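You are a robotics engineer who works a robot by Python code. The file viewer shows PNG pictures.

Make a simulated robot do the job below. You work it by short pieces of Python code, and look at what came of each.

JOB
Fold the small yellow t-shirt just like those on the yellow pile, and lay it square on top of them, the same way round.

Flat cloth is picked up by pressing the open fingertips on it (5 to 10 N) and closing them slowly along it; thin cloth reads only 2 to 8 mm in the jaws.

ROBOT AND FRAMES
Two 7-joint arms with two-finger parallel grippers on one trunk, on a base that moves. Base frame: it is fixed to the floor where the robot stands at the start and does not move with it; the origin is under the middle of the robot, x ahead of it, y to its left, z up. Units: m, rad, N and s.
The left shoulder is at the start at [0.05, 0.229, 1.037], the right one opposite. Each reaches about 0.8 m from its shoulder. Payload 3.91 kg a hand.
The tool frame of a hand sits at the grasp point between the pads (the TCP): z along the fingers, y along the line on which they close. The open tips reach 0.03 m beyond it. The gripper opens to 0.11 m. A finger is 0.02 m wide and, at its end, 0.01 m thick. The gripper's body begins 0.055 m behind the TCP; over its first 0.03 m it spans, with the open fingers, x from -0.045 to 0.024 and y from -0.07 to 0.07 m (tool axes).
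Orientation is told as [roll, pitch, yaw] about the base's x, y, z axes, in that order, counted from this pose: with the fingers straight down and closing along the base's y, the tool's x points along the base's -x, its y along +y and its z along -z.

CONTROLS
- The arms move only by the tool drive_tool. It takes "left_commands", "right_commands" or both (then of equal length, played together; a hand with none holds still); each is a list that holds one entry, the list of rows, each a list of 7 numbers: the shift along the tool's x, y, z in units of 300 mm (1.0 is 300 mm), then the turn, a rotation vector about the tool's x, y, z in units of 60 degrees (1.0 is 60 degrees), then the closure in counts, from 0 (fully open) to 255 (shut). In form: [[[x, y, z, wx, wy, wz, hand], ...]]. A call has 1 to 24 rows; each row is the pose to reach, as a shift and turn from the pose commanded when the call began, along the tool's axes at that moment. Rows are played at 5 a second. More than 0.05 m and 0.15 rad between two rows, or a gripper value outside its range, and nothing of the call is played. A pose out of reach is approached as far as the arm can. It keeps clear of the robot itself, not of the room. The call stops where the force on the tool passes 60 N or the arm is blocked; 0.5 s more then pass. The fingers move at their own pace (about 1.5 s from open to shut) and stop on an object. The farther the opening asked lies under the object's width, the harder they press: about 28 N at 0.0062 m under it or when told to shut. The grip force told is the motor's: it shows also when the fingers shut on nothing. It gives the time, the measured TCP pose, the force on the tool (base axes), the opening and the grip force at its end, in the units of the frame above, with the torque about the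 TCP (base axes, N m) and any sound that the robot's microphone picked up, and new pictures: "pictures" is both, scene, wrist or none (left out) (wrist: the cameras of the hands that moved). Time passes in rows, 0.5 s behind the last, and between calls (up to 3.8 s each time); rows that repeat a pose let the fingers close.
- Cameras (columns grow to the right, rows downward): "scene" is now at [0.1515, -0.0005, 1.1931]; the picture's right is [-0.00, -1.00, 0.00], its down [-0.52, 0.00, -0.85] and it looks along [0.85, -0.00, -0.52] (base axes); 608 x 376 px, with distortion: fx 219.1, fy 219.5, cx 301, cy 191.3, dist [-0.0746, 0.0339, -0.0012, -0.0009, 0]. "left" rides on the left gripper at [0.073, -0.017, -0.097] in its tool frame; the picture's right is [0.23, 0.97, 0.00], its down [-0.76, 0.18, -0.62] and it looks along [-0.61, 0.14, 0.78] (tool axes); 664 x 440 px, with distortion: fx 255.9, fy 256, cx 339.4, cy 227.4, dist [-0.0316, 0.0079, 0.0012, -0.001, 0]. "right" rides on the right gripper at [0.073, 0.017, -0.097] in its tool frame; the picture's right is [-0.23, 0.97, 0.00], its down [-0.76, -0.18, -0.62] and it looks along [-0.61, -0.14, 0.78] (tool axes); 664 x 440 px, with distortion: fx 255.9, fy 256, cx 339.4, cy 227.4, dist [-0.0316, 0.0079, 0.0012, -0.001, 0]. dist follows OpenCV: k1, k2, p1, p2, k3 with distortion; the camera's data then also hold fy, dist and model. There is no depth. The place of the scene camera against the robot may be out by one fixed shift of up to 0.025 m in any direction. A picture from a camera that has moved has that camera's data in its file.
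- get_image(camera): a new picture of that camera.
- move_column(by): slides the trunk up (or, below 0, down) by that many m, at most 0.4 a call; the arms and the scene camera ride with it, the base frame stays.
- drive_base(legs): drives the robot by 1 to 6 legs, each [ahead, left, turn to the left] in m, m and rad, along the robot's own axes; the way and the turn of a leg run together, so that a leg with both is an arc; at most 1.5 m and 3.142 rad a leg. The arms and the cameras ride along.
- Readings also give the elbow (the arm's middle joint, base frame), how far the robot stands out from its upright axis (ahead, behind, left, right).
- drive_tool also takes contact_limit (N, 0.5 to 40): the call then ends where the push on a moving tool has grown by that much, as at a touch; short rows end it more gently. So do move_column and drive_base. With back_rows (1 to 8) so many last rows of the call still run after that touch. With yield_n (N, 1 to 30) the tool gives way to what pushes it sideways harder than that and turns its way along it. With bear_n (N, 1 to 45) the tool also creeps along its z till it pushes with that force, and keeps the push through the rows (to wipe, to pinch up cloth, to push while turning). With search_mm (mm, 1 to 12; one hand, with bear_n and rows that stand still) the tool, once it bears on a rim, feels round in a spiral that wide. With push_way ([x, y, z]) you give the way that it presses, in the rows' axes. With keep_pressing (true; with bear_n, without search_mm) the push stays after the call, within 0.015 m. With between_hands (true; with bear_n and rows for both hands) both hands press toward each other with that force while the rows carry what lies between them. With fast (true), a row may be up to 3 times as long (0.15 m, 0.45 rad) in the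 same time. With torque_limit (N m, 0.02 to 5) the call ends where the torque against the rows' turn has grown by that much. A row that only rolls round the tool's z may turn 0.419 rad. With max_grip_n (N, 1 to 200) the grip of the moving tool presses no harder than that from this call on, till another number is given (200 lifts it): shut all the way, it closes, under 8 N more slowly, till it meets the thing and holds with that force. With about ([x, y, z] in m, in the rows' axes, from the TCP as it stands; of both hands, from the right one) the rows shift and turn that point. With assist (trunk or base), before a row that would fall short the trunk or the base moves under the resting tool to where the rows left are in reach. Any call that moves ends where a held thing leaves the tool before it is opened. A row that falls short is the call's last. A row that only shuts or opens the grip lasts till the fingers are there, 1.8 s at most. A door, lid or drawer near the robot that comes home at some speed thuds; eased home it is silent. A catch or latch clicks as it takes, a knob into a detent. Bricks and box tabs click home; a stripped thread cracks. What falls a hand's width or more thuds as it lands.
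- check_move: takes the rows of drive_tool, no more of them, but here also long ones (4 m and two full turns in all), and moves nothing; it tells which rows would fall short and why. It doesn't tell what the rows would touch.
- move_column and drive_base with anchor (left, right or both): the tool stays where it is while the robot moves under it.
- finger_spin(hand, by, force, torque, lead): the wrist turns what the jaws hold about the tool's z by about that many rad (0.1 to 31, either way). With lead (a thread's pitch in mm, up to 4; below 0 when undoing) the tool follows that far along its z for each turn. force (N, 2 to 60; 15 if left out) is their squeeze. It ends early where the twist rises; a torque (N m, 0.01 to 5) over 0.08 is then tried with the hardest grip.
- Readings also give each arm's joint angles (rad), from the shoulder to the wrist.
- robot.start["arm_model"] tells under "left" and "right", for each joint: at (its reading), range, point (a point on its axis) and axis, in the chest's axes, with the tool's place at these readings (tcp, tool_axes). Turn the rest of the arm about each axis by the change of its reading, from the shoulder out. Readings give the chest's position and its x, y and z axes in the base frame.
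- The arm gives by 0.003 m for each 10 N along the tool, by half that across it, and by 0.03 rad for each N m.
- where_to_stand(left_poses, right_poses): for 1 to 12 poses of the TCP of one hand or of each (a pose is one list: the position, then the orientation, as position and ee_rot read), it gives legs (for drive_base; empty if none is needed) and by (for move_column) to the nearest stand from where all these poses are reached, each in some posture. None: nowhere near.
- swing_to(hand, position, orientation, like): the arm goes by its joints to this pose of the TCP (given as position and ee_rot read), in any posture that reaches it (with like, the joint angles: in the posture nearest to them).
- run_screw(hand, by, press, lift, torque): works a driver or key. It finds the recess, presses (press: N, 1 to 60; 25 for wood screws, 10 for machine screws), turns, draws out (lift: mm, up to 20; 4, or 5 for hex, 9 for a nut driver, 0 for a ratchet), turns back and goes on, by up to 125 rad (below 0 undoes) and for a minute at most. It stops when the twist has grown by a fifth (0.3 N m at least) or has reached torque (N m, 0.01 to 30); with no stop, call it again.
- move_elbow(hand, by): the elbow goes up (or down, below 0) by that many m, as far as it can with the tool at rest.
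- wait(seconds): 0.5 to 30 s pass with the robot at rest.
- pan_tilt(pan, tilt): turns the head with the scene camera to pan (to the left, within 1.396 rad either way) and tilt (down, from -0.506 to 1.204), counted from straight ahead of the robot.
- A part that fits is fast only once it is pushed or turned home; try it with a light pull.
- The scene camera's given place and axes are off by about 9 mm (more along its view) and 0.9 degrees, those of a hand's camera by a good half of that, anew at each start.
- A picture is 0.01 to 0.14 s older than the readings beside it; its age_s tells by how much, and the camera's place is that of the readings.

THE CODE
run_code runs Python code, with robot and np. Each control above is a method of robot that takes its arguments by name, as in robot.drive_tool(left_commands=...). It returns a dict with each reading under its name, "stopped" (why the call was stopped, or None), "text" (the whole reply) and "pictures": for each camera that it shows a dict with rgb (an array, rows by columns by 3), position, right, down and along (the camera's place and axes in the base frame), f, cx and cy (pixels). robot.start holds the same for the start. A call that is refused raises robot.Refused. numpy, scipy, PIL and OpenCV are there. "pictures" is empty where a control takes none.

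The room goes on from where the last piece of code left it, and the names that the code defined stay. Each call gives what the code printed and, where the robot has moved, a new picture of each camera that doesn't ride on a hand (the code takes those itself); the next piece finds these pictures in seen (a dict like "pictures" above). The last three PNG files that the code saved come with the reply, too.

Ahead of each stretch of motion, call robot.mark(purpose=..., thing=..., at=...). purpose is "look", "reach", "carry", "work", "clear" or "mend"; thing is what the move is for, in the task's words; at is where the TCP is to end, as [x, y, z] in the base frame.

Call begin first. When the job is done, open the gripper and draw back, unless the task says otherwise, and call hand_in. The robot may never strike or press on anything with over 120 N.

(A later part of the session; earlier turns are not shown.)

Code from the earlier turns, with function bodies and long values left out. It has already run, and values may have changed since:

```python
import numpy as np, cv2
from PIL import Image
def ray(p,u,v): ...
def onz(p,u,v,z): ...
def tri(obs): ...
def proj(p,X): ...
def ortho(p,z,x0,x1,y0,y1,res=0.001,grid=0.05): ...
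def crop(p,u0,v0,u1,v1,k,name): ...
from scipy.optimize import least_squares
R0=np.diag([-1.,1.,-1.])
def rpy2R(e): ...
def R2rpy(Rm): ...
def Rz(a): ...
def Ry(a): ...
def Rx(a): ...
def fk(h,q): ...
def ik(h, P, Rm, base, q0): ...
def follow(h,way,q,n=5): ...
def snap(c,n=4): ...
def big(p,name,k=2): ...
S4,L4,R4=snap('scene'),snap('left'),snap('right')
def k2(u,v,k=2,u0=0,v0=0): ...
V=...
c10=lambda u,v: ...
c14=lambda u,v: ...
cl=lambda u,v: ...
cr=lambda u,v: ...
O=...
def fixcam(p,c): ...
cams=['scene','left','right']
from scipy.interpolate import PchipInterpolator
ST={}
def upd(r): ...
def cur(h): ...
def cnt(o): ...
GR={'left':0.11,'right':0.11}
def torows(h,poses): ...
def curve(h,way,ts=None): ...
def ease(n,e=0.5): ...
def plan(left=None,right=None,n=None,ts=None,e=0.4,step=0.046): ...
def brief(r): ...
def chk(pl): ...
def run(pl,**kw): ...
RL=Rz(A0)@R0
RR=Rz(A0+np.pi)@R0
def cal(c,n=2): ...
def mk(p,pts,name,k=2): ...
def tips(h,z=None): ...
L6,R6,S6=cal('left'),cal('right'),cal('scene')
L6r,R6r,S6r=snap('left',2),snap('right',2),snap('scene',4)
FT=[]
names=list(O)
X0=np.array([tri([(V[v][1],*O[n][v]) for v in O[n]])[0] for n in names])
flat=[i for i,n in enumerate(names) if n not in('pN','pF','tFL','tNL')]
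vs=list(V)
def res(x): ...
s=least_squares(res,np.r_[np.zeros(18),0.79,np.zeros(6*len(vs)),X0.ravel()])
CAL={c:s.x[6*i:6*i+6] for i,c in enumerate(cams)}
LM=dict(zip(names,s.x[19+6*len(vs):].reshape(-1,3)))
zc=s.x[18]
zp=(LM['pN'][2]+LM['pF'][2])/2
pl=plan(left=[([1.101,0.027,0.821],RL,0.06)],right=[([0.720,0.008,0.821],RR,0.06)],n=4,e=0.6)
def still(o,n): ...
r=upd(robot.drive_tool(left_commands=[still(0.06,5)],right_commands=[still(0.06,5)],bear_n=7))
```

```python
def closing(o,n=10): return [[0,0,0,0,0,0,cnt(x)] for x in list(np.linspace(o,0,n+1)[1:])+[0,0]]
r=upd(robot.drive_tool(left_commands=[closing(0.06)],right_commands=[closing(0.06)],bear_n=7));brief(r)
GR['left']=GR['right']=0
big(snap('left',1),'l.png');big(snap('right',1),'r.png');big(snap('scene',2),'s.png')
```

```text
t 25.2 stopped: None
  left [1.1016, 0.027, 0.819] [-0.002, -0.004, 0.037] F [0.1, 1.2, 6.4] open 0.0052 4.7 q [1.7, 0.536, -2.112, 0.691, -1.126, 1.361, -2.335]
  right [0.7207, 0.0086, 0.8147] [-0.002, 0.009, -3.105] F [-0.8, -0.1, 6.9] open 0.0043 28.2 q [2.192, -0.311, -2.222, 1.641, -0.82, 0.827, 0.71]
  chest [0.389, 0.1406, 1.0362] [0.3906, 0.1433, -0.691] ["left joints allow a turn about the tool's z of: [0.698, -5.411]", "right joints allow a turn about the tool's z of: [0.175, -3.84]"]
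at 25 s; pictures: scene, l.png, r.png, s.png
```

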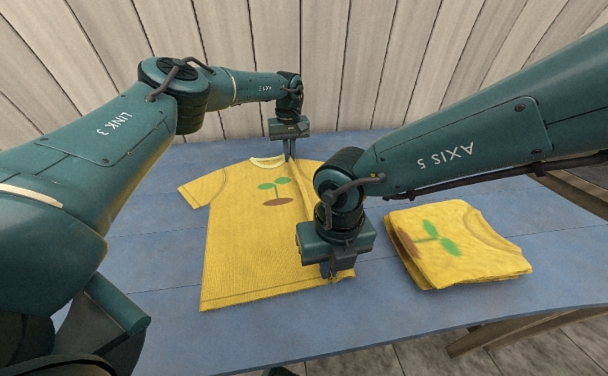

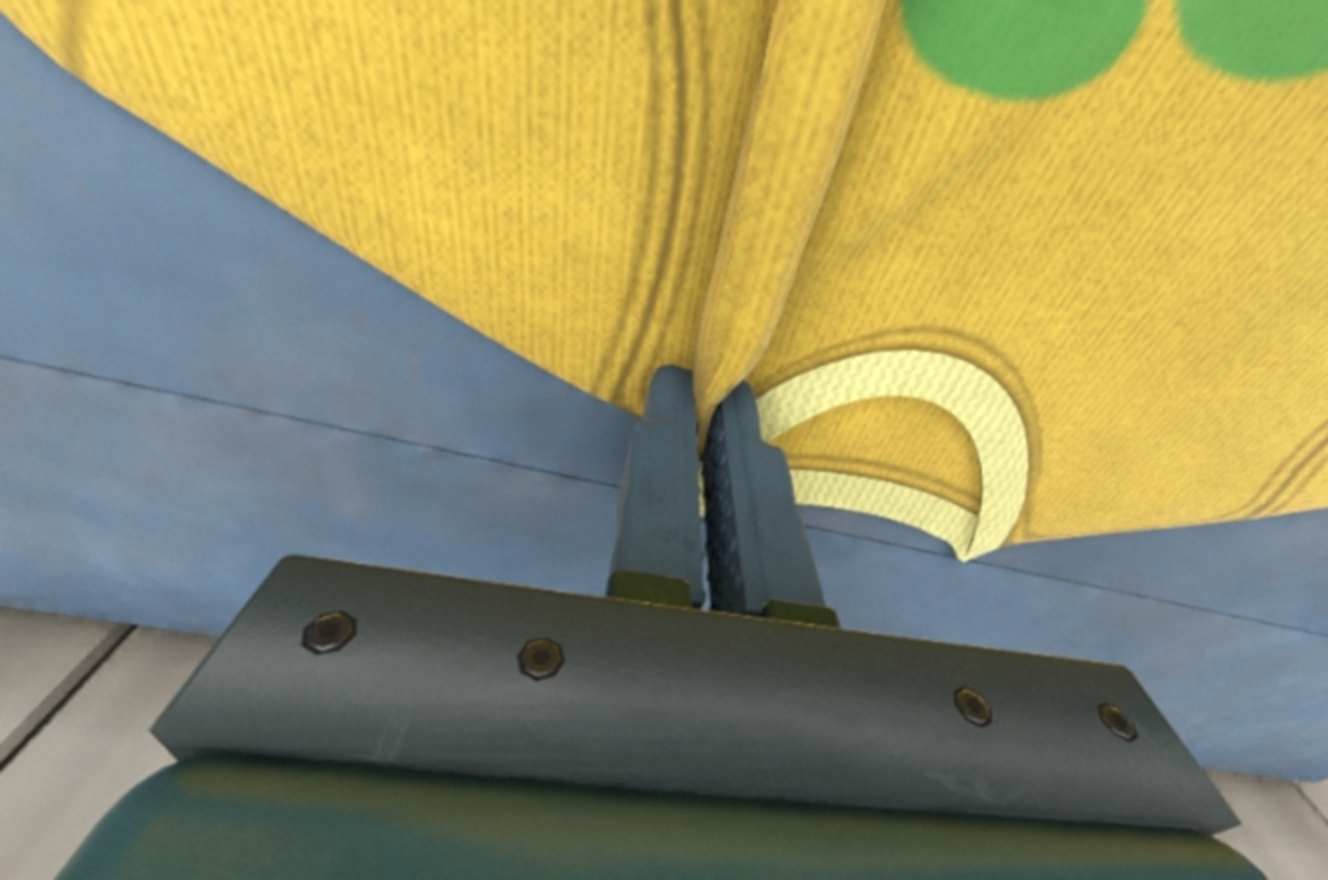

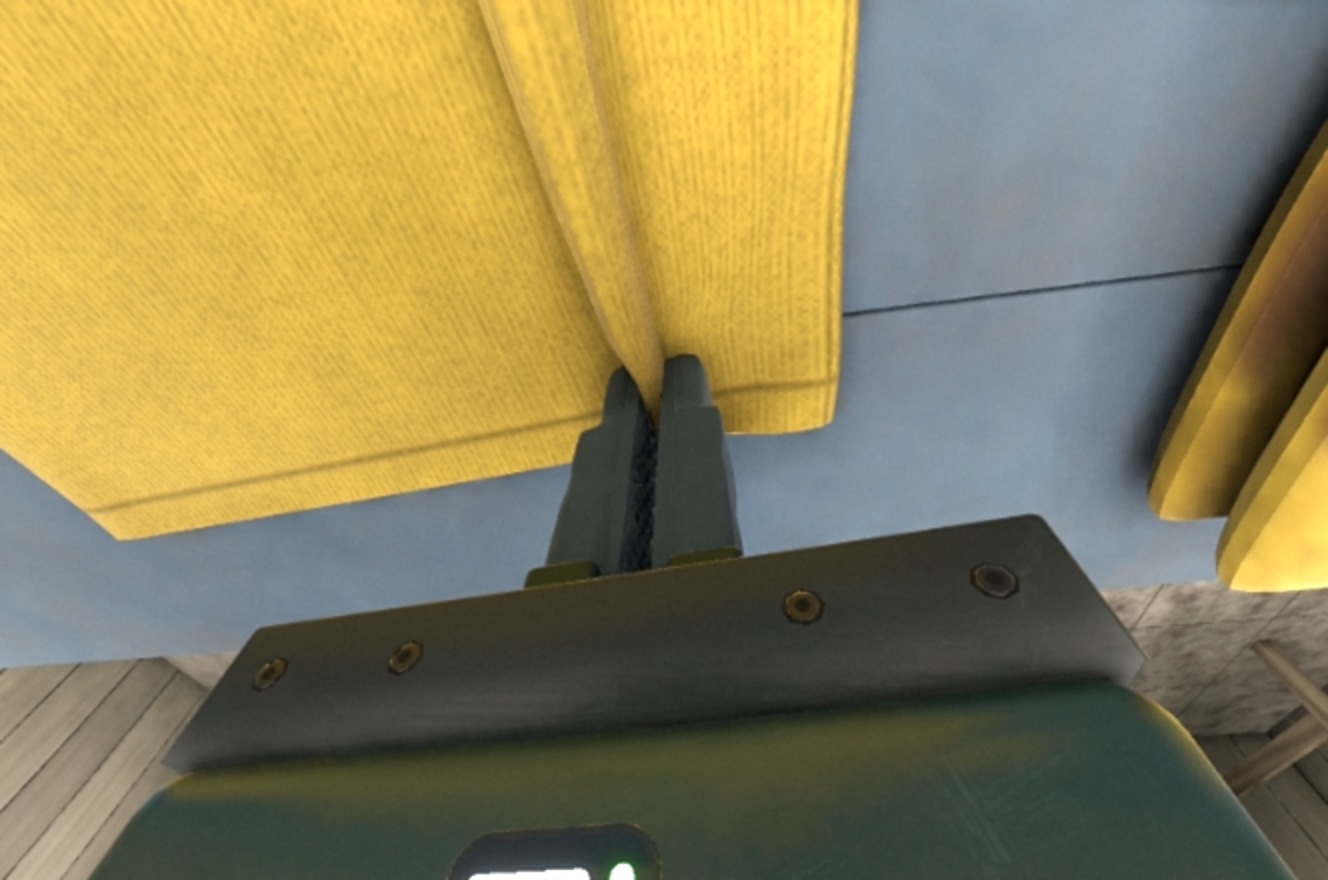

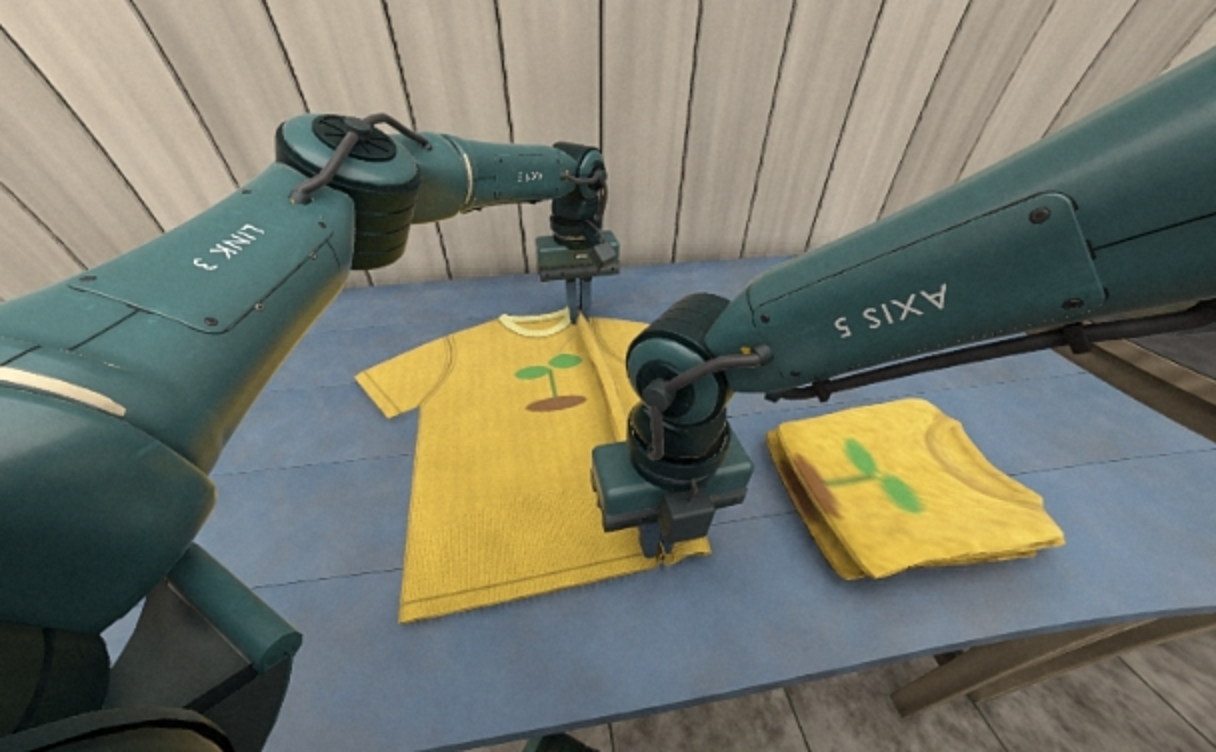

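```python
r=robot.get_image(camera='scene')
print({k:v for k,v in r.items() if 'open' in k or 'grasp' in k or k=='clock'})
robot.mark(purpose="work",thing="small yellow t-shirt: lift it by the fold line and turn it face down",at=[1.10,0.027,1.02])
r=upd(robot.move_column(by=0.2));brief(r)
big(snap('left',1),'l.png',1);big(snap('right',1),'r.png',1);big(snap('scene',2),'s.png')
```

```text
{}
t 29.1 stopped: the arm was blocked (the scanner: something stands in the trunk's way); the commanded pose is now the measured one
  left [1.1014, 0.0274, 0.9722] [-0.002, 0.0, 0.035] F [-0.3, 0.0, 0.0] open 0.005 4.1 q [1.696, 0.536, -2.121, 0.696, -1.119, 1.353, -2.335]
  right [0.7201, 0.0085, 0.9693] [-0.002, 0.007, -3.105] F [0.2, 0.2, -0.5] open 0.0041 28.2 q [2.189, -0.314, -2.227, 1.644, -0.824, 0.819, 0.714]
  chest [0.39, 0.1404, 1.1948] [0.3906, 0.1433, -0.691] ['stops so far: 1', "stopped: the arm was blocked (the scanner: something stands in the trunk's way); the commanded pose is now the measured one"]
at 30 s; pictures: scene, l.png, r.png, s.png
```

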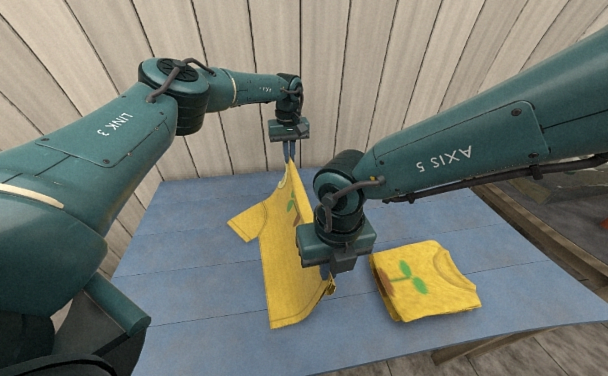

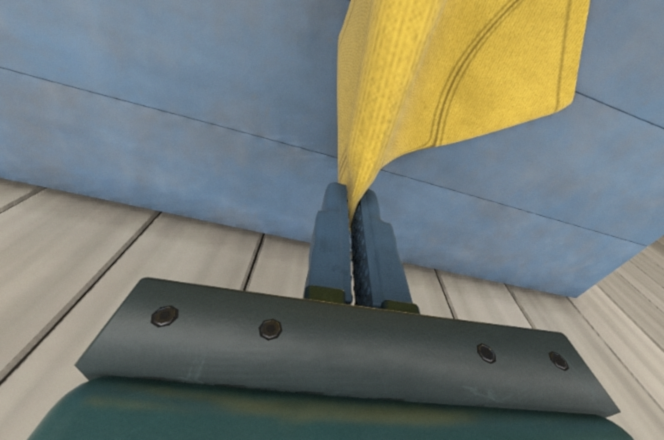

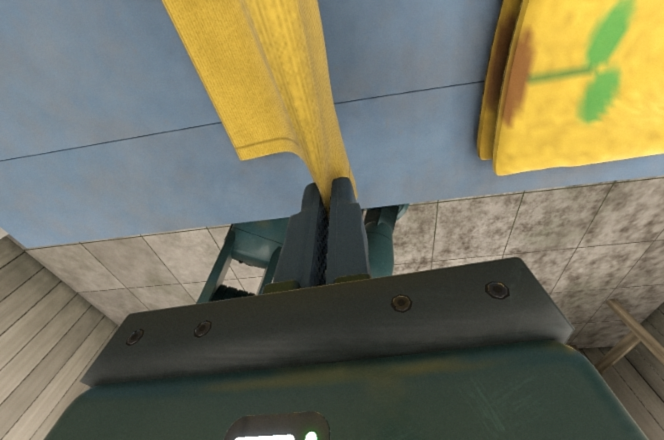

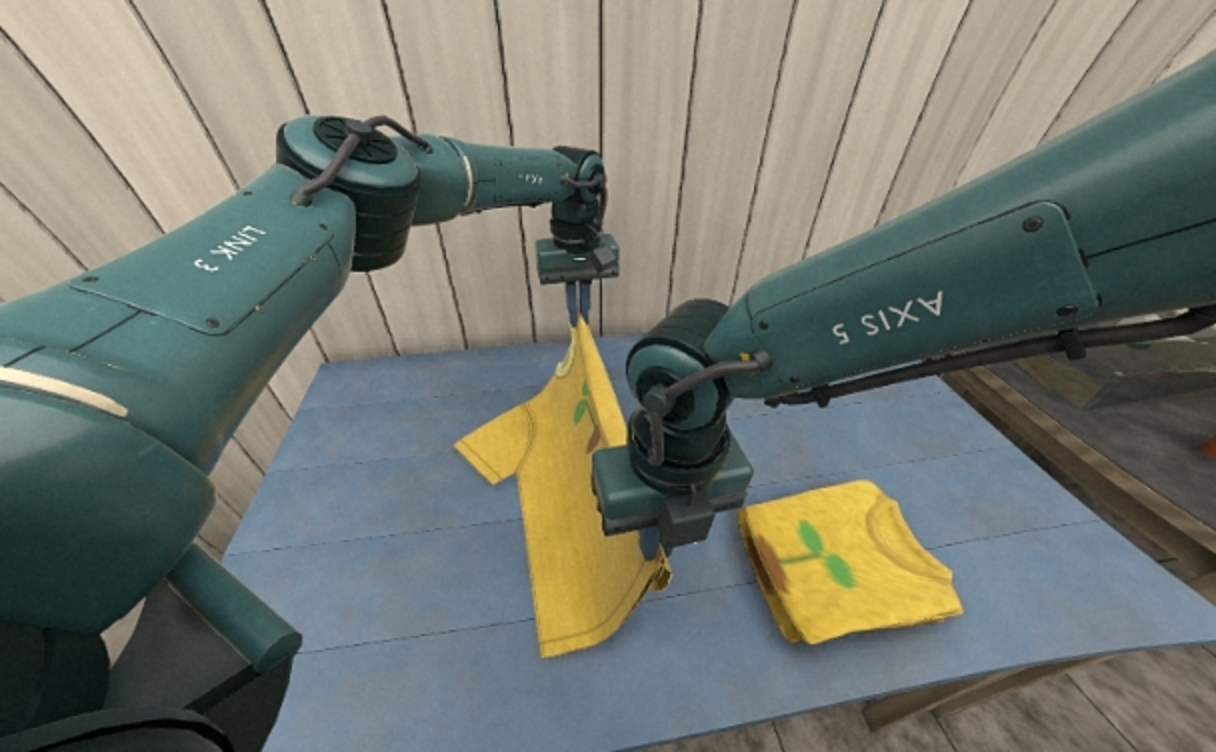

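```python
print(r['text'])
p=snap('right',3);crop(p,160,160,460,320,4,'r.png')
for by in (0.16,):
    b3=(0.35,0.14,0,1.195)
    for h,y,ya,q in(('left',0.361,np.pi/2,ST['left_joint angles']),('right',-0.02,-np.pi/2,ST['right_joint angles'])):
        P,Rm=cur(h);b=(0.39,0.14,-0.69,1.195)
        mid=[1.0,0.09,1.18] if h=='left' else [0.72,-0.17,1.18]
        Rmid=Rz(0.75)@Ry(-0.2)@Rz(ya-np.pi/2)@R0 if False else Rz(0.7)@Rm
        rel=Rz(0.69)@(np.array(mid)-[0.39,0.14,0])+[0.35,0.14,0]
        follow(h,[(P,Rm,b),(mid,Rmid,b),(rel,Rz(0.69)@Rmid,b3),([1.0,y,1.17],Ry(-0.7)@Rz(ya)@R0,b3),([0.8,y,0.95],Ry(-0.7)@Rz(ya)@R0,b3),([0.655,y,0.83],Ry(-0.5)@Rz(ya)@R0,b3)],np.array(q))
```

```text
clock: 29.1
left_position: [1.1014, 0.0274, 0.9722]
left_ee_rot: [-0.002, 0.0, 0.035]
left_contact_force: [-0.3, 0.0, 0.0]
left_moment: [0.0, 0.0, 0.0]
left_opening: 0.005
left_grasp_force: 4.1
left_joint angles: [1.696, 0.536, -2.121, 0.696, -1.119, 1.353, -2.335]
left_elbow: [0.877, 0.2201, 1.2188]
right_position: [0.7201, 0.0085, 0.9693]
right_ee_rot: [-0.002, 0.007, -3.105]
right_contact_force: [0.2, 0.2, -0.5]
right_moment: [-0.06, -0.01, -0.01]
right_opening: 0.0041
right_grasp_force: 28.2
right_joint angles: [2.189, -0.314, -2.227, 1.644, -0.824, 0.819, 0.714]
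right_elbow: [0.541, -0.138, 1.3531]
trunk travel left (down, up): [-0.415, 0.088]
robot x, y, heading: [0.3906, 0.1433, -0.691]
stands out: [0.67, 0.3, 0.44, 0.3]
chest position: [0.39, 0.1404, 1.1948]
chest axes: [[0.77, -0.638, -0.0001], [0.638, 0.77, 0.0], [0.0001, 0.0, 1.0]]
head pan, tilt: [0.499, 0.719]
stops so far: 1
stopped: the arm was blocked (the scanner: something stands in the trunk's way); the commanded pose is now the measured one
left [1.   0.09 1.18] err 0.0000 worst 0.0000 [ 2.32  0.83 -2.19  1.36 -1.1   1.65 -1.33] elbow [0.84 0.35 1.34]
left [0.85 0.49 1.18] err 0.0000 worst 0.0000 [ 2.33  0.83 -2.21  1.36 -1.09  1.64 -1.33] elbow [0.57 0.59 1.34]
left [1.   0.36 1.17] err 0.0000 worst 0.0000 [ 2.2   0.57 -2.2   1.4  -1.51  0.91 -0.74] elbow [0.63 0.52 1.34]
left [0.8  0.36 0.95] err 0.0000 worst 0.0000 [ 1.93  0.9  -2.38  2.27 -2.57  1.01  0.2 ] elbow [0.59 0.6  1.25]
left [0.66 0.36 0.83] err 0.0051 worst 0.0107 [ 1.27  1.05 -2.14  2.39 -2.81  1.21  0.17] elbow [0.56 0.63 1.13]
right [ 0.72 -0.17  1.18] err 0.0000 worst 0.0000 [ 2.3   0.22 -2.03  1.46 -0.82  1.44 -0.4 ] elbow [ 0.43 -0.26  1.39]
right [0.8  0.11 1.18] err 0.0000 worst 0.0000 [ 2.3   0.22 -2.02  1.46 -0.83  1.45 -0.4 ] elbow [ 0.63 -0.14  1.39]
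right [ 1.   -0.02  1.17] err 0.0000 worst 0.0000 [ 2.22  0.4  -2.25  1.37 -1.46  0.88 -0.63] elbow [ 0.64 -0.2   1.36]
right [ 0.8  -0.02  0.95] err 0.0000 worst 0.0000 [ 1.96  0.6  -2.4   2.24 -2.51  1.06  0.44] elbow [ 0.65 -0.25  1.28]
right [ 0.66 -0.02  0.83] err 0.0000 worst 0.0000 [ 1.56  0.53 -2.51  2.37 -2.81  1.28  0.72] elbow [ 0.67 -0.24  1.17]
at 30 s; pictures: r.png
```

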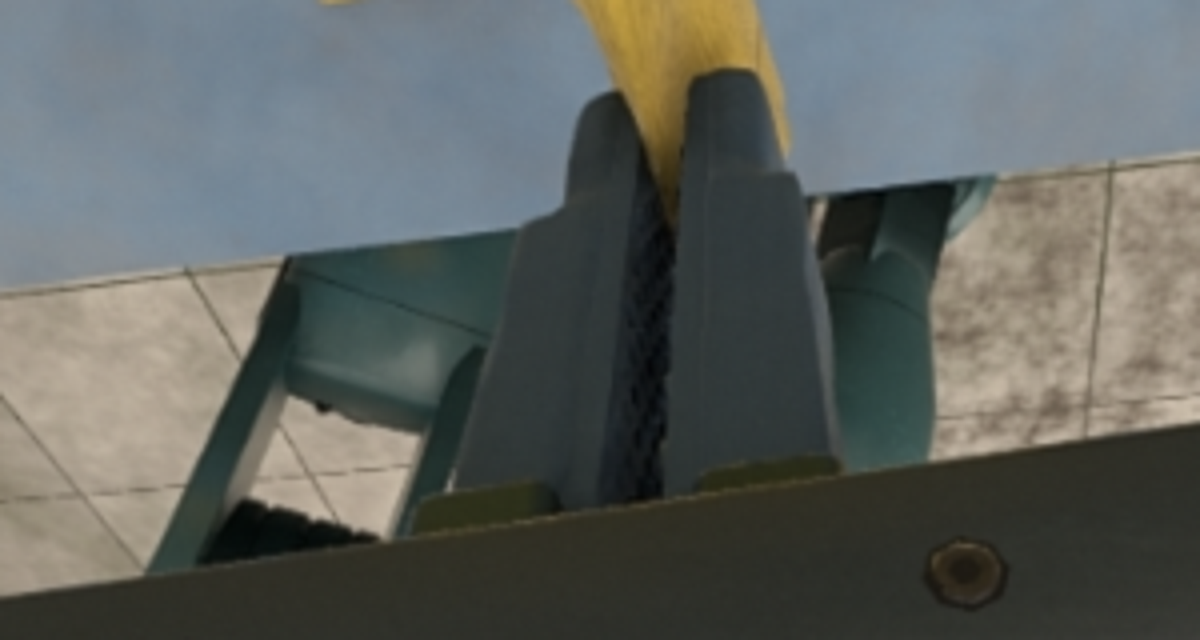

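```python
def pair(keys,n,d,e=0.4,ts=None):
    K=np.array(keys,float)
    if ts is None: ts=np.linspace(0,1,len(K))
    f=PchipInterpolator(ts,K);out={'left':[],'right':[]}
    for s in ease(n,e):
        x,y,z,a,t=f(s);u=np.array([np.cos(a),np.sin(a),0]);B=Rz(a-np.pi/2)@Ry(-t)
        out['left'].append((np.array([x,y,z])+u*d/2,B@Rz(np.pi/2)@R0,0))
        out['right'].append((np.array([x,y,z])-u*d/2,B@Rz(-np.pi/2)@R0,0))
    return out
def pairnow():
    a,b=cur('left')[0],cur('right')[0];c=(a+b)/2;return [*c,np.arctan2(a[1]-b[1],a[0]-b[0])]
D=0.379
pl=pair([pairnow()+[0],[0.895,0.0,1.11,0.25,0.05],[0.85,-0.11,1.19,0.85,0.2]],14,D)
c=chk(pl)
if 'every row' in c['text']:
    r=run(pl)
    big(snap('left',1),'l.png',1);big(snap('right',1),'r.png',1);big(snap('scene',2),'s.png')
```

```text
14 rows: every row is in reach
t 32.9 stopped: None
  left [0.9749, 0.0314, 1.19] [-0.197, -0.005, 0.852] F [0.2, -0.3, -0.2] open 0.005 3.6 q [2.351, 0.785, -2.155, 1.503, -1.159, 1.463, -1.025]
  right [0.7263, -0.2528, 1.1907] [0.194, -0.002, -2.295] F [0.0, 0.2, -0.2] open 0.0041 28.0 q [2.246, 0.363, -1.969, 1.456, -1.101, 1.436, -0.572]
  chest [0.3901, 0.1405, 1.1948] [0.3906, 0.1433, -0.691] ["left joints allow a turn about the tool's z of: [1.92, -4.014]", "right joints allow a turn about the tool's z of: [3.84, -2.443]", 'stops so far: 1']
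at 34 s; pictures: scene, l.png, r.png, s.png
```

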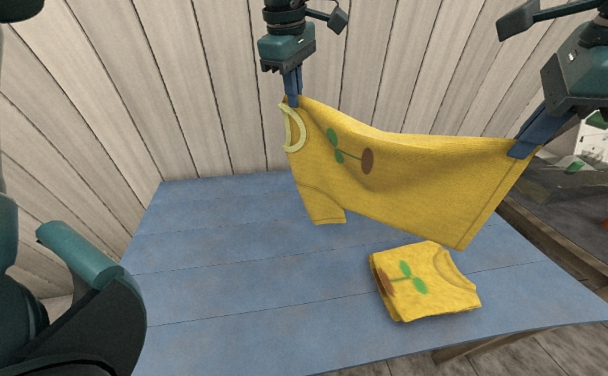

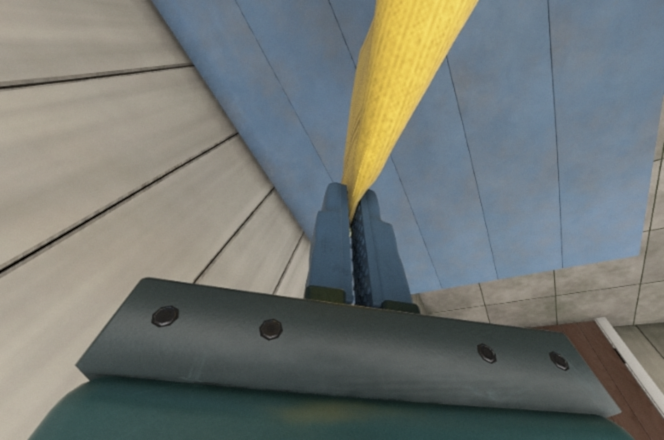

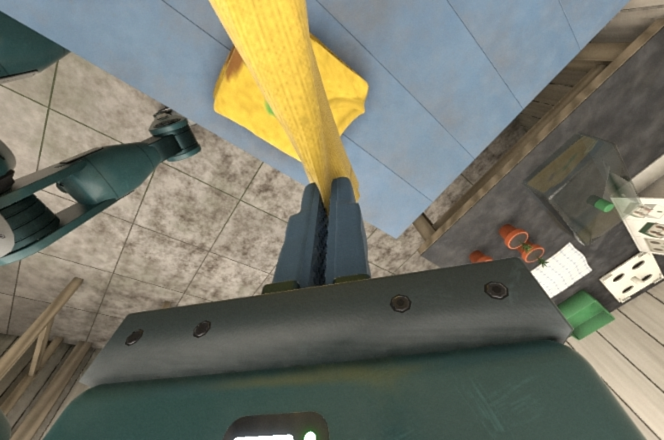

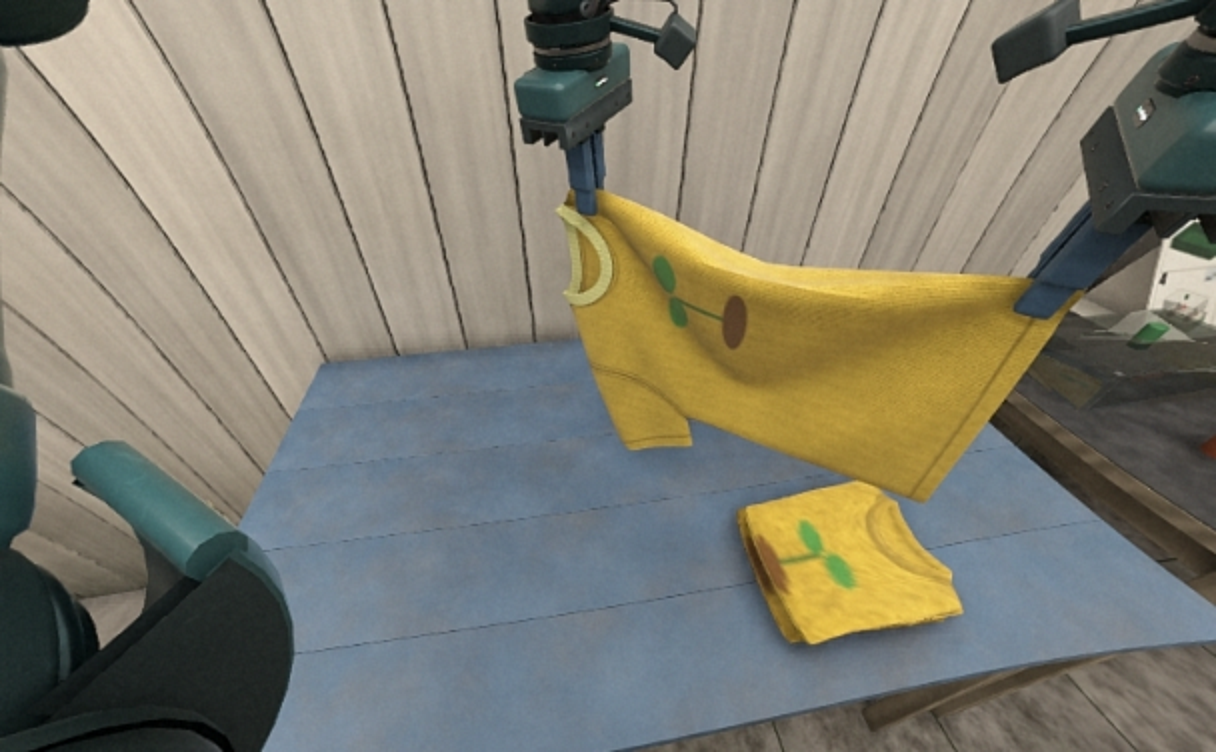

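```python
def leg(x,y,ya):
    bx,by,h=ST['robot x, y, heading'];th=ya-h
    d=(Rz(-h)@np.array([x-bx,y-by,0]))[:2]
    Vm=np.eye(2) if abs(th)<1e-4 else np.array([[np.sin(th),-(1-np.cos(th))],[1-np.cos(th),np.sin(th)]])/th
    a=np.linalg.solve(Vm,d);return [float(a[0]),float(a[1]),float(th)]
robot.mark(purpose="work",thing="small yellow t-shirt: turn it face down, first side folded in",at=[0.655,0.37,0.83])
r=upd(robot.drive_base(legs=[leg(0.335,0.16,0)]));brief(r)
r=upd(robot.pan_tilt(pan=0,tilt=0.75))
big(snap('scene',2),'s.png')
print(pairnow())
D=0.386
pl=pair([pairnow()+[0.2],[1.01,0.18,1.16,np.pi/2,0.6]],7,D);chk(pl)
```

```text
t 35.9 stopped: None
  left [0.8593, 0.4363, 1.1896] [-0.204, -0.005, 1.518] F [-0.1, 0.0, -0.1] open 0.005 3.3 q [2.354, 0.791, -2.155, 1.513, -1.166, 1.456, -1.021]
  right [0.8413, 0.0593, 1.19] [0.199, -0.002, -1.622] F [0.0, 0.1, -0.1] open 0.0041 27.5 q [2.246, 0.365, -1.969, 1.459, -1.105, 1.431, -0.574]
  chest [0.3334, 0.1591, 1.1946] [0.3298, 0.1553, -0.027] ['stops so far: 1']
[np.float64(0.8504), np.float64(0.2471), np.float64(1.18995), np.float64(1.5231124576980204)]
7 rows: every row is in reach
at 38 s; pictures: scene, s.png
```

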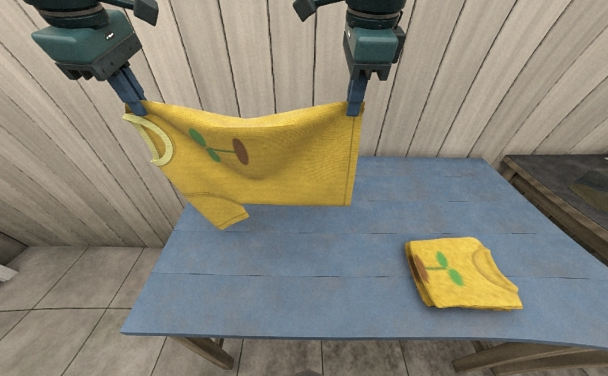

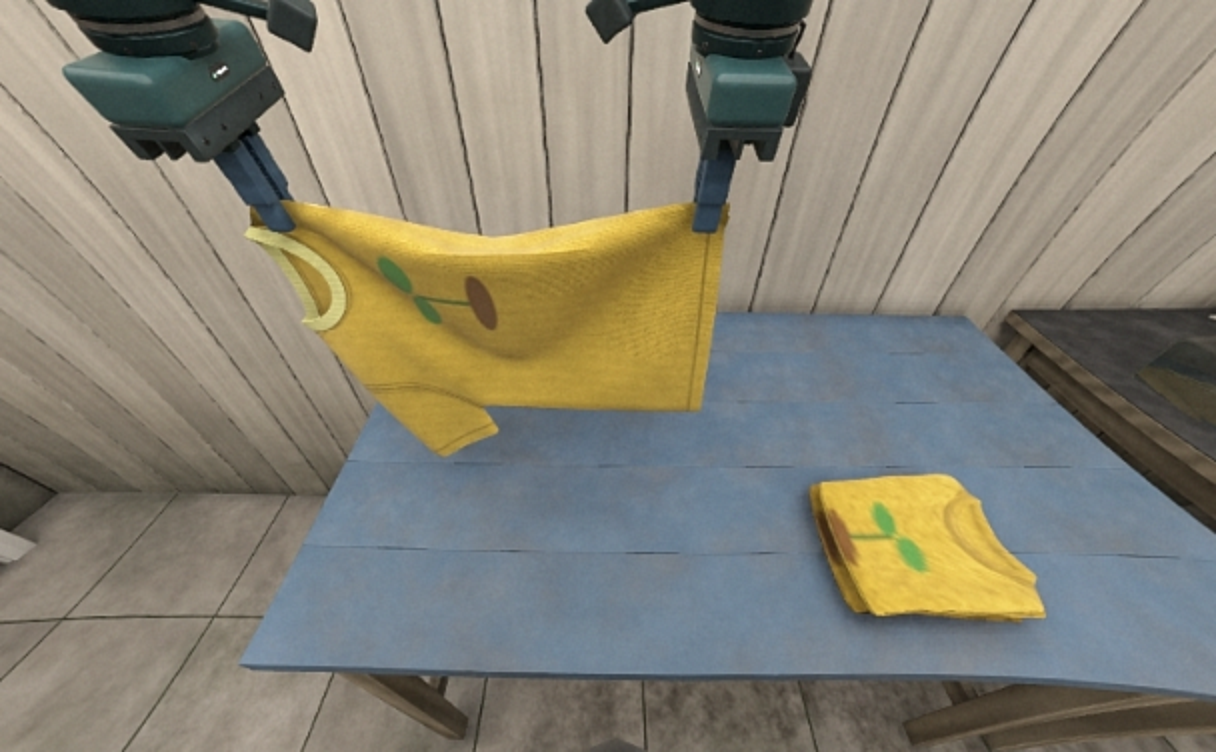

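```python
D=0.387;H=np.pi/2
pl1=pair([pairnow()+[0.2],[1.05,0.18,1.17,H,0.7]],7,D,e=0.7)
pl2=pair([[1.05,0.18,1.17,H,0.7],[1.0,0.18,1.11,H,0.7],[0.86,0.18,0.985,H,0.65],[0.74,0.18,0.885,H,0.6]],15,D,e=0.3,ts=[0,0.2,0.62,1])
pl3=pair([[0.74,0.18,0.885,H,0.6],[0.69,0.18,0.845,H,0.55],[0.652,0.18,0.83,H,0.5]],7,D,e=0.5)
c=chk({h:pl1[h]+pl2[h]+pl3[h] for h in pl1})
if 'every row' in c['text']:
    r=run({h:pl1[h]+pl2[h] for h in pl1})
    big(snap('left',1),'l.png',1);big(snap('right',1),'r.png',1);big(snap('scene',2),'s.png')
```

```text
29 rows: left hand would fall short: row 14, 15 (row 14: joint 5 at its end (1 is at the shoulder); short by 0.007 m and 0.0 rad; another posture of the arm reaches the last pose; with assist the robot looks for a place from which the rows are in reach)
at 38 s; pictures: scene
```

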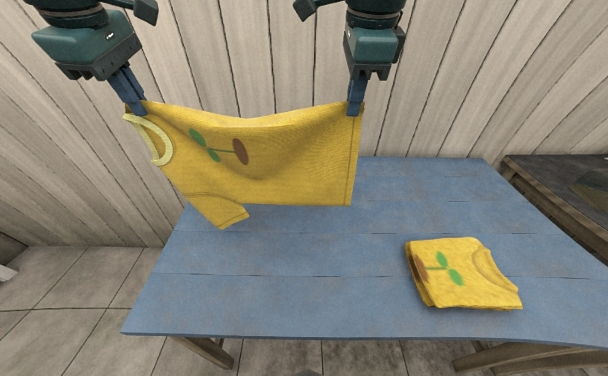

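```python
for tend in (0.4,0.3,0.2):
    pl2=pair([[1.05,0.18,1.17,H,0.7],[1.0,0.18,1.11,H,0.7],[0.86,0.18,0.985,H,0.6],[0.745,0.18,0.885,H,tend+0.08]],15,D,e=0.3,ts=[0,0.2,0.62,1])
    pl3=pair([[0.745,0.18,0.885,H,tend+0.08],[0.695,0.18,0.845,H,tend+0.03],[0.655,0.18,0.83,H,tend]],7,D,e=0.5)
    print(tend);c=chk({h:pl1[h]+pl2[h]+pl3[h] for h in pl1})
    if 'every row' in c['text']:
        r=run({h:pl1[h]+pl2[h] for h in pl1})
        big(snap('left',1),'l.png',1);big(snap('right',1),'r.png',1);big(snap('scene',2),'s.png')
        break
```

```text
0.4
29 rows: every row is in reach
t 43.1 stopped: None
  left [0.7455, 0.3729, 0.8847] [-0.48, -0.002, 1.571] F [0.0, -0.4, 0.9] open 0.0049 3.8 q [1.611, 0.972, -2.176, 2.229, -2.468, 1.072, 0.04]
  right [0.7442, -0.0142, 0.8852] [0.478, -0.002, -1.573] F [-0.2, 0.1, -0.1] open 0.0041 27.9 q [1.67, 0.717, -2.224, 2.18, -2.416, 1.082, 0.194]
  chest [0.3333, 0.1584, 1.1959] [0.33, 0.1552, -0.027] ["left joints allow a turn about the tool's z of: [3.316, -3.316]", "right joints allow a turn about the tool's z of: [3.84, -3.491]", 'stops so far: 1']
at 44 s; pictures: scene, l.png, r.png, s.png
```

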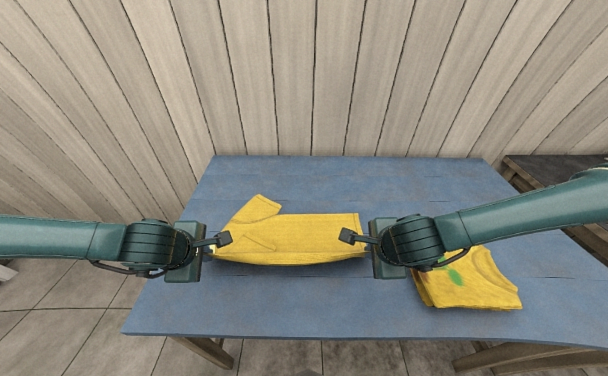

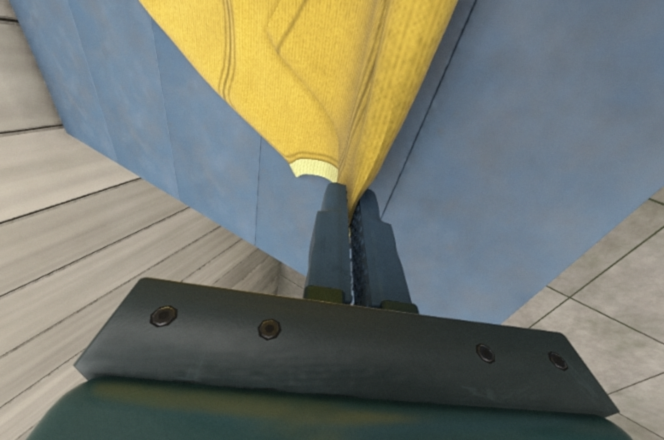

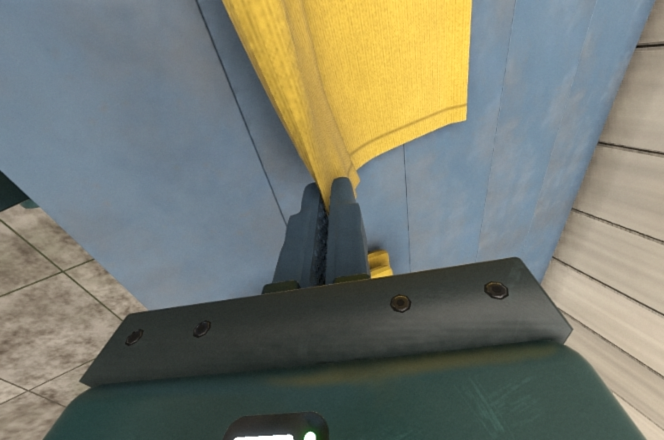

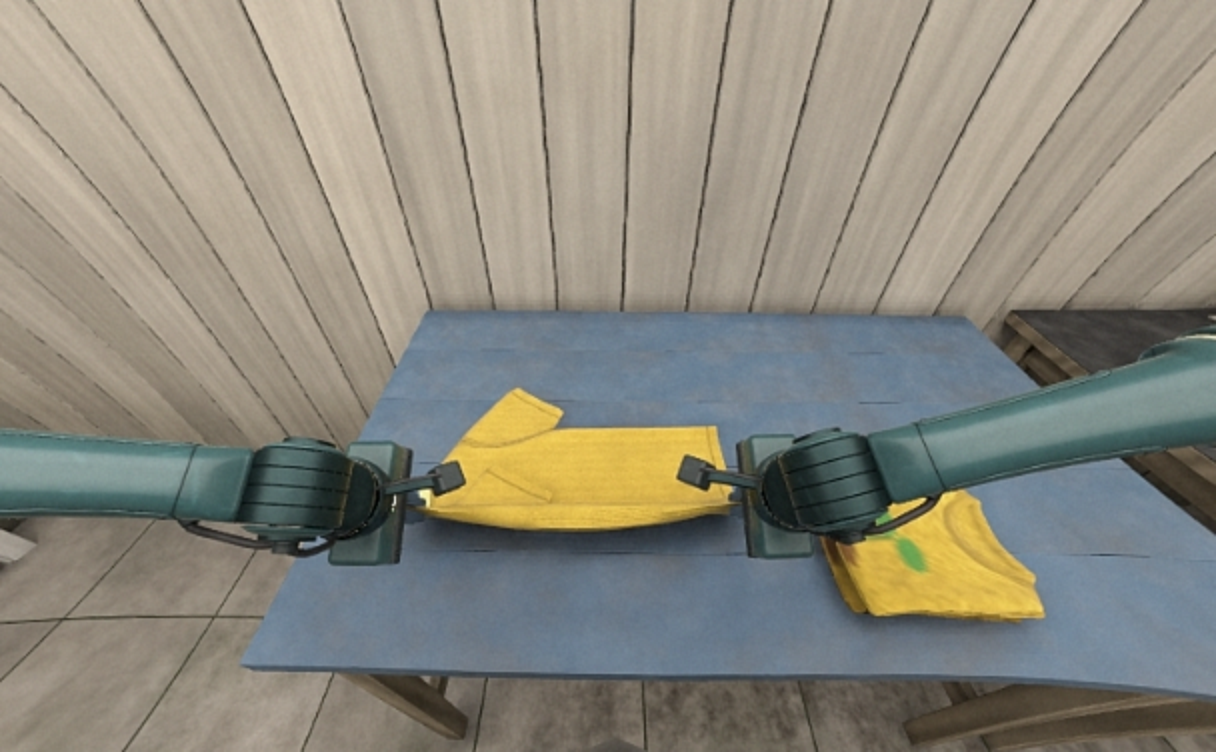

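```python
r=run(pl3)
S7=cal('scene',4)
Image.fromarray(ortho(S7,0.787,0.55,1.1,-0.45,0.55,res=0.0008)).save('o.png')
big(snap('left',1),'l.png');big(snap('right',1),'r.png')
```

```text
t 45.5 stopped: None
  left [0.6556, 0.3739, 0.8306] [-0.405, 0.001, 1.571] F [0.2, -0.1, 0.3] open 0.0049 3.5 q [1.309, 1.044, -2.143, 2.36, -2.724, 1.169, 0.145]
  right [0.6554, -0.0134, 0.8299] [0.403, 0.002, -1.573] F [0.3, -0.1, 0.0] open 0.0041 28.2 q [1.415, 0.756, -2.231, 2.309, -2.649, 1.218, 0.325]
  chest [0.3337, 0.1582, 1.1943] [0.33, 0.1552, -0.027] ["left joints allow a turn about the tool's z of: [3.316, -3.665]", "right joints allow a turn about the tool's z of: [3.491, -3.665]", 'stops so far: 1']
at 46 s; pictures: scene, o.png, l.png, r.png
```

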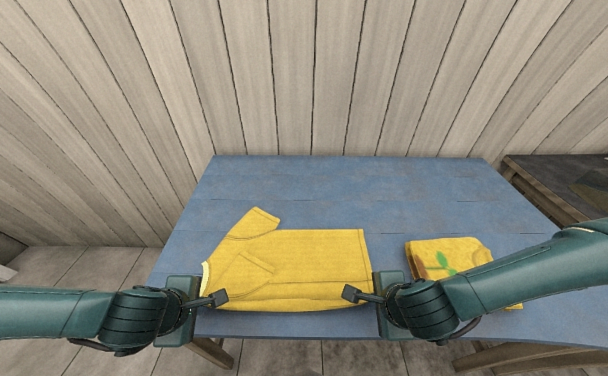

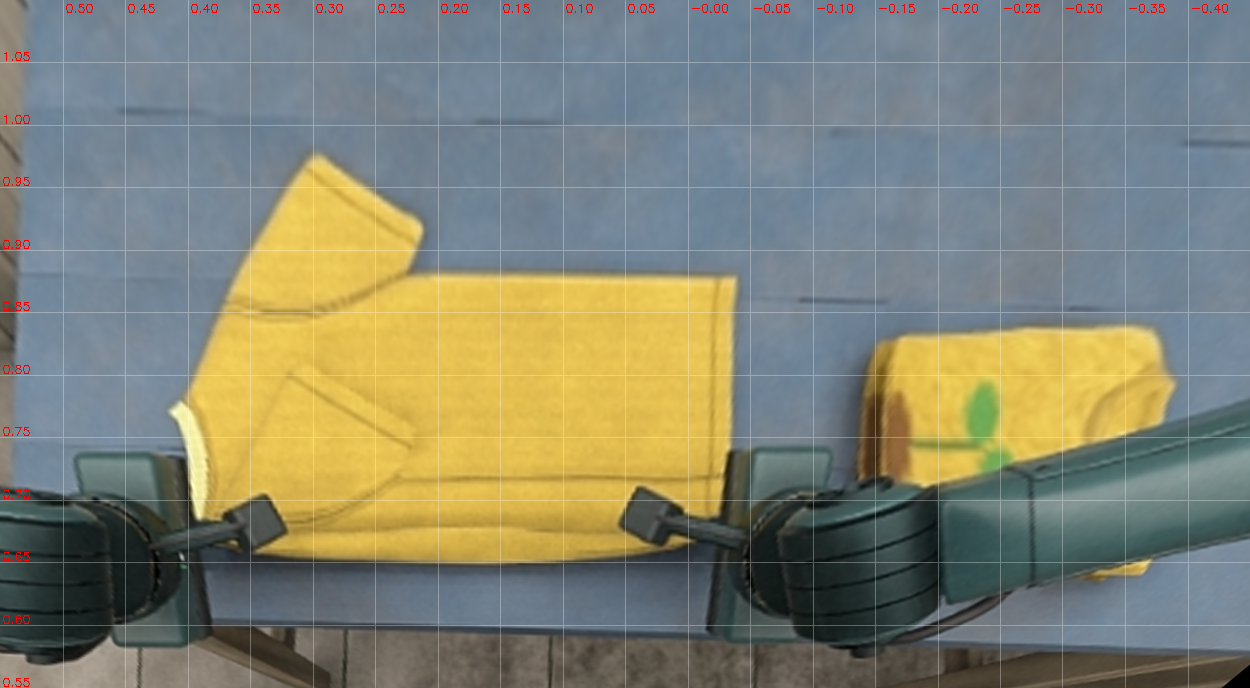

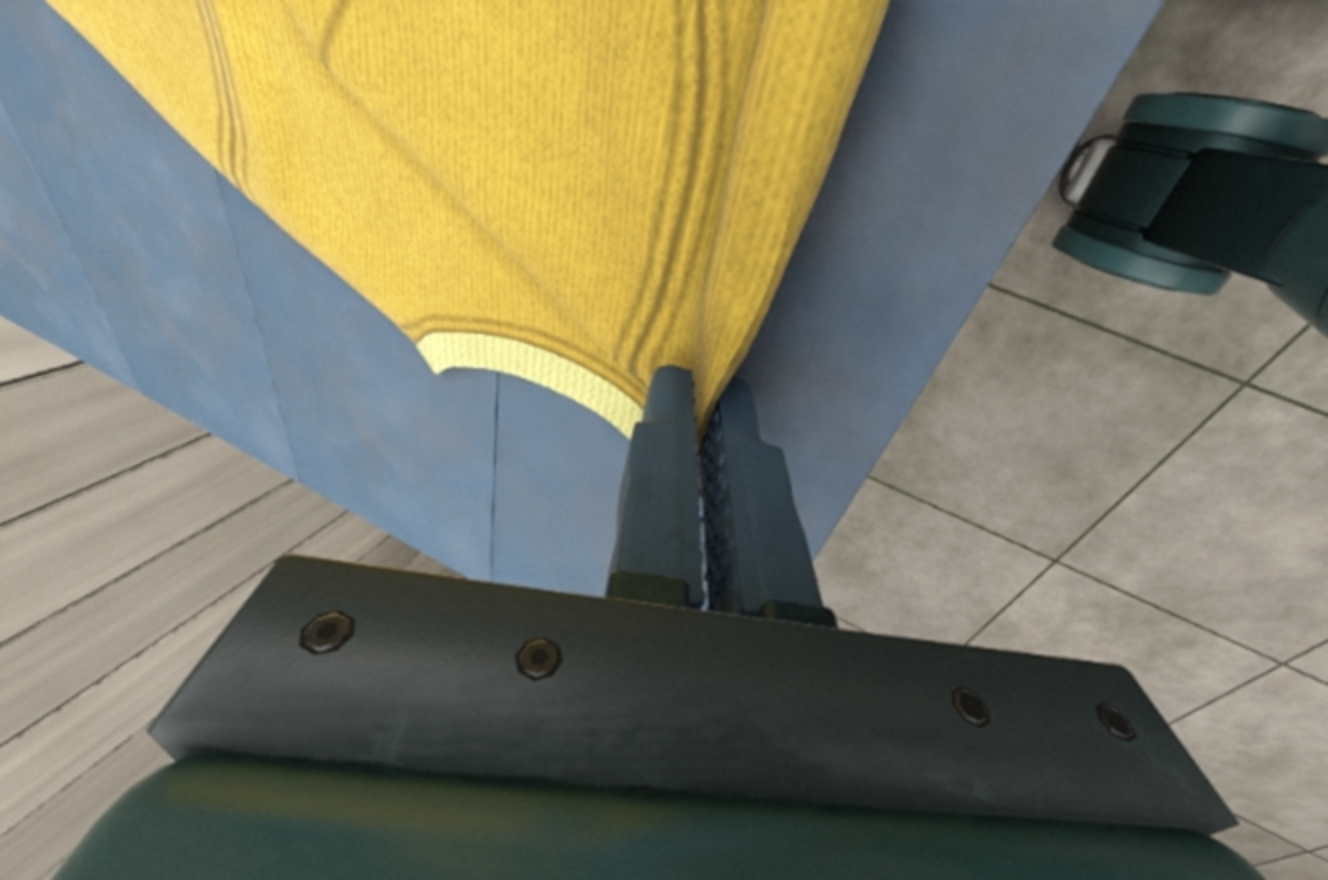

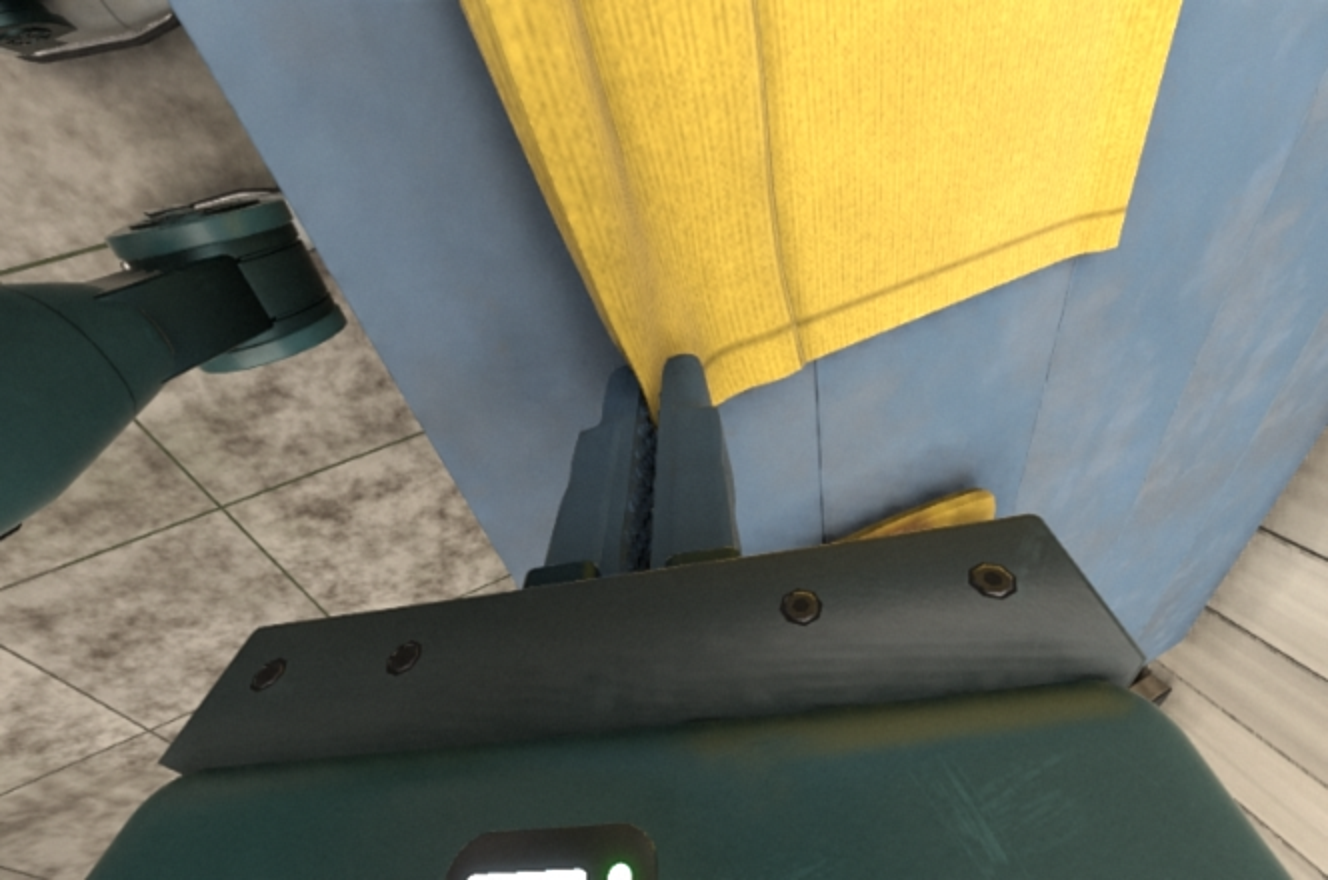

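```python
def RLt(t,a=0): return Rz(a)@Ry(-t)@Rz(np.pi/2)@R0
def RRt(t,a=0): return Rz(a)@Ry(-t)@Rz(-np.pi/2)@R0
robot.mark(purpose="clear",thing="small yellow t-shirt",at=[0.635,0.374,0.88])
pl={}
for h,Rf in(('left',RLt),('right',RRt)):
    P=cur(h)[0]
    pl[h]=[(P+d,Rf(0.4),o) for d,o in(([0,0,0.001],0.015),([-0.002,0,0.003],0.03),([-0.006,0,0.007],0.04),([-0.012,0,0.018],0.04),([-0.018,0,0.035],0.04),([-0.018,0,0.055],0.04))]
run(pl)
robot.mark(purpose="reach",thing="far sleeve and far hem corner of the t-shirt",at=[0.932,0.278,0.87])
pl=plan(left=[([0.76,0.34,0.92],RLt(0.2),0.04),([0.932,0.278,0.87],RLt(0),0.04)],right=[([0.73,-0.014,0.92],RRt(0.2),0.04),([0.853,-0.015,0.87],RRt(0),0.04)],ts=[0,0.45,1])
c=chk(pl)
if 'every row' in c['text']: run(pl)
S7=cal('scene',4)
Image.fromarray(ortho(S7,0.787,0.55,1.1,-0.45,0.55,res=0.0008)).save('o.png')
mk(cal('left'),tips('left',0.787),'l.png');mk(cal('right'),tips('right',0.785),'r.png')
```

```text
t 47.2 stopped: None
  left [0.638, 0.3741, 0.876] [-0.397, 0.002, 1.571] F [0.3, 0.1, 0.5] open 0.0401 0.1 q [1.386, 1.124, -2.105, 2.512, -2.625, 1.262, 0.098]
  right [0.6377, -0.0133, 0.8854] [0.396, 0.003, -1.566] F [-0.1, -0.1, -0.1] open 0.0407 0.1 q [1.524, 0.817, -2.175, 2.48, -2.522, 1.314, 0.295]
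  chest [0.3337, 0.1583, 1.1943] [0.33, 0.1552, -0.027] ['left hand out of reach, approached as far as the arm can: row 6 (row 6: joint 4 at its end (1 is at the shoulder); short by 0.009 m and 0.0 rad)', "left joints allow a turn about the tool's z of: [3.316, -3.142]", "right joints allow a turn about the tool's z of: [3.665, -3.665]", 'stops so far: 1']
9 rows: every row is in reach
t 49.6 stopped: None
  left [0.9316, 0.2773, 0.8698] [0.004, 0.005, 1.572] F [0.0, 0.1, 0.3] open 0.0401 0.0 q [1.421, 0.246, -1.792, 0.866, -1.51, 1.279, -0.922]
  right [0.8522, -0.0147, 0.8702] [0.001, 0.002, -1.569] F [0.2, 0.0, 0.2] open 0.0407 0.0 q [1.538, 0.499, -1.962, 1.381, -1.52, 1.164, -0.717]
  chest [0.3336, 0.1585, 1.1946] [0.33, 0.1553, -0.027] ["left joints allow a turn about the tool's z of: [2.094, -3.84]", "right joints allow a turn about the tool's z of: [3.665, -2.269]", 'stops so far: 1']
at 50 s; pictures: scene, o.png, l.png, r.png
```

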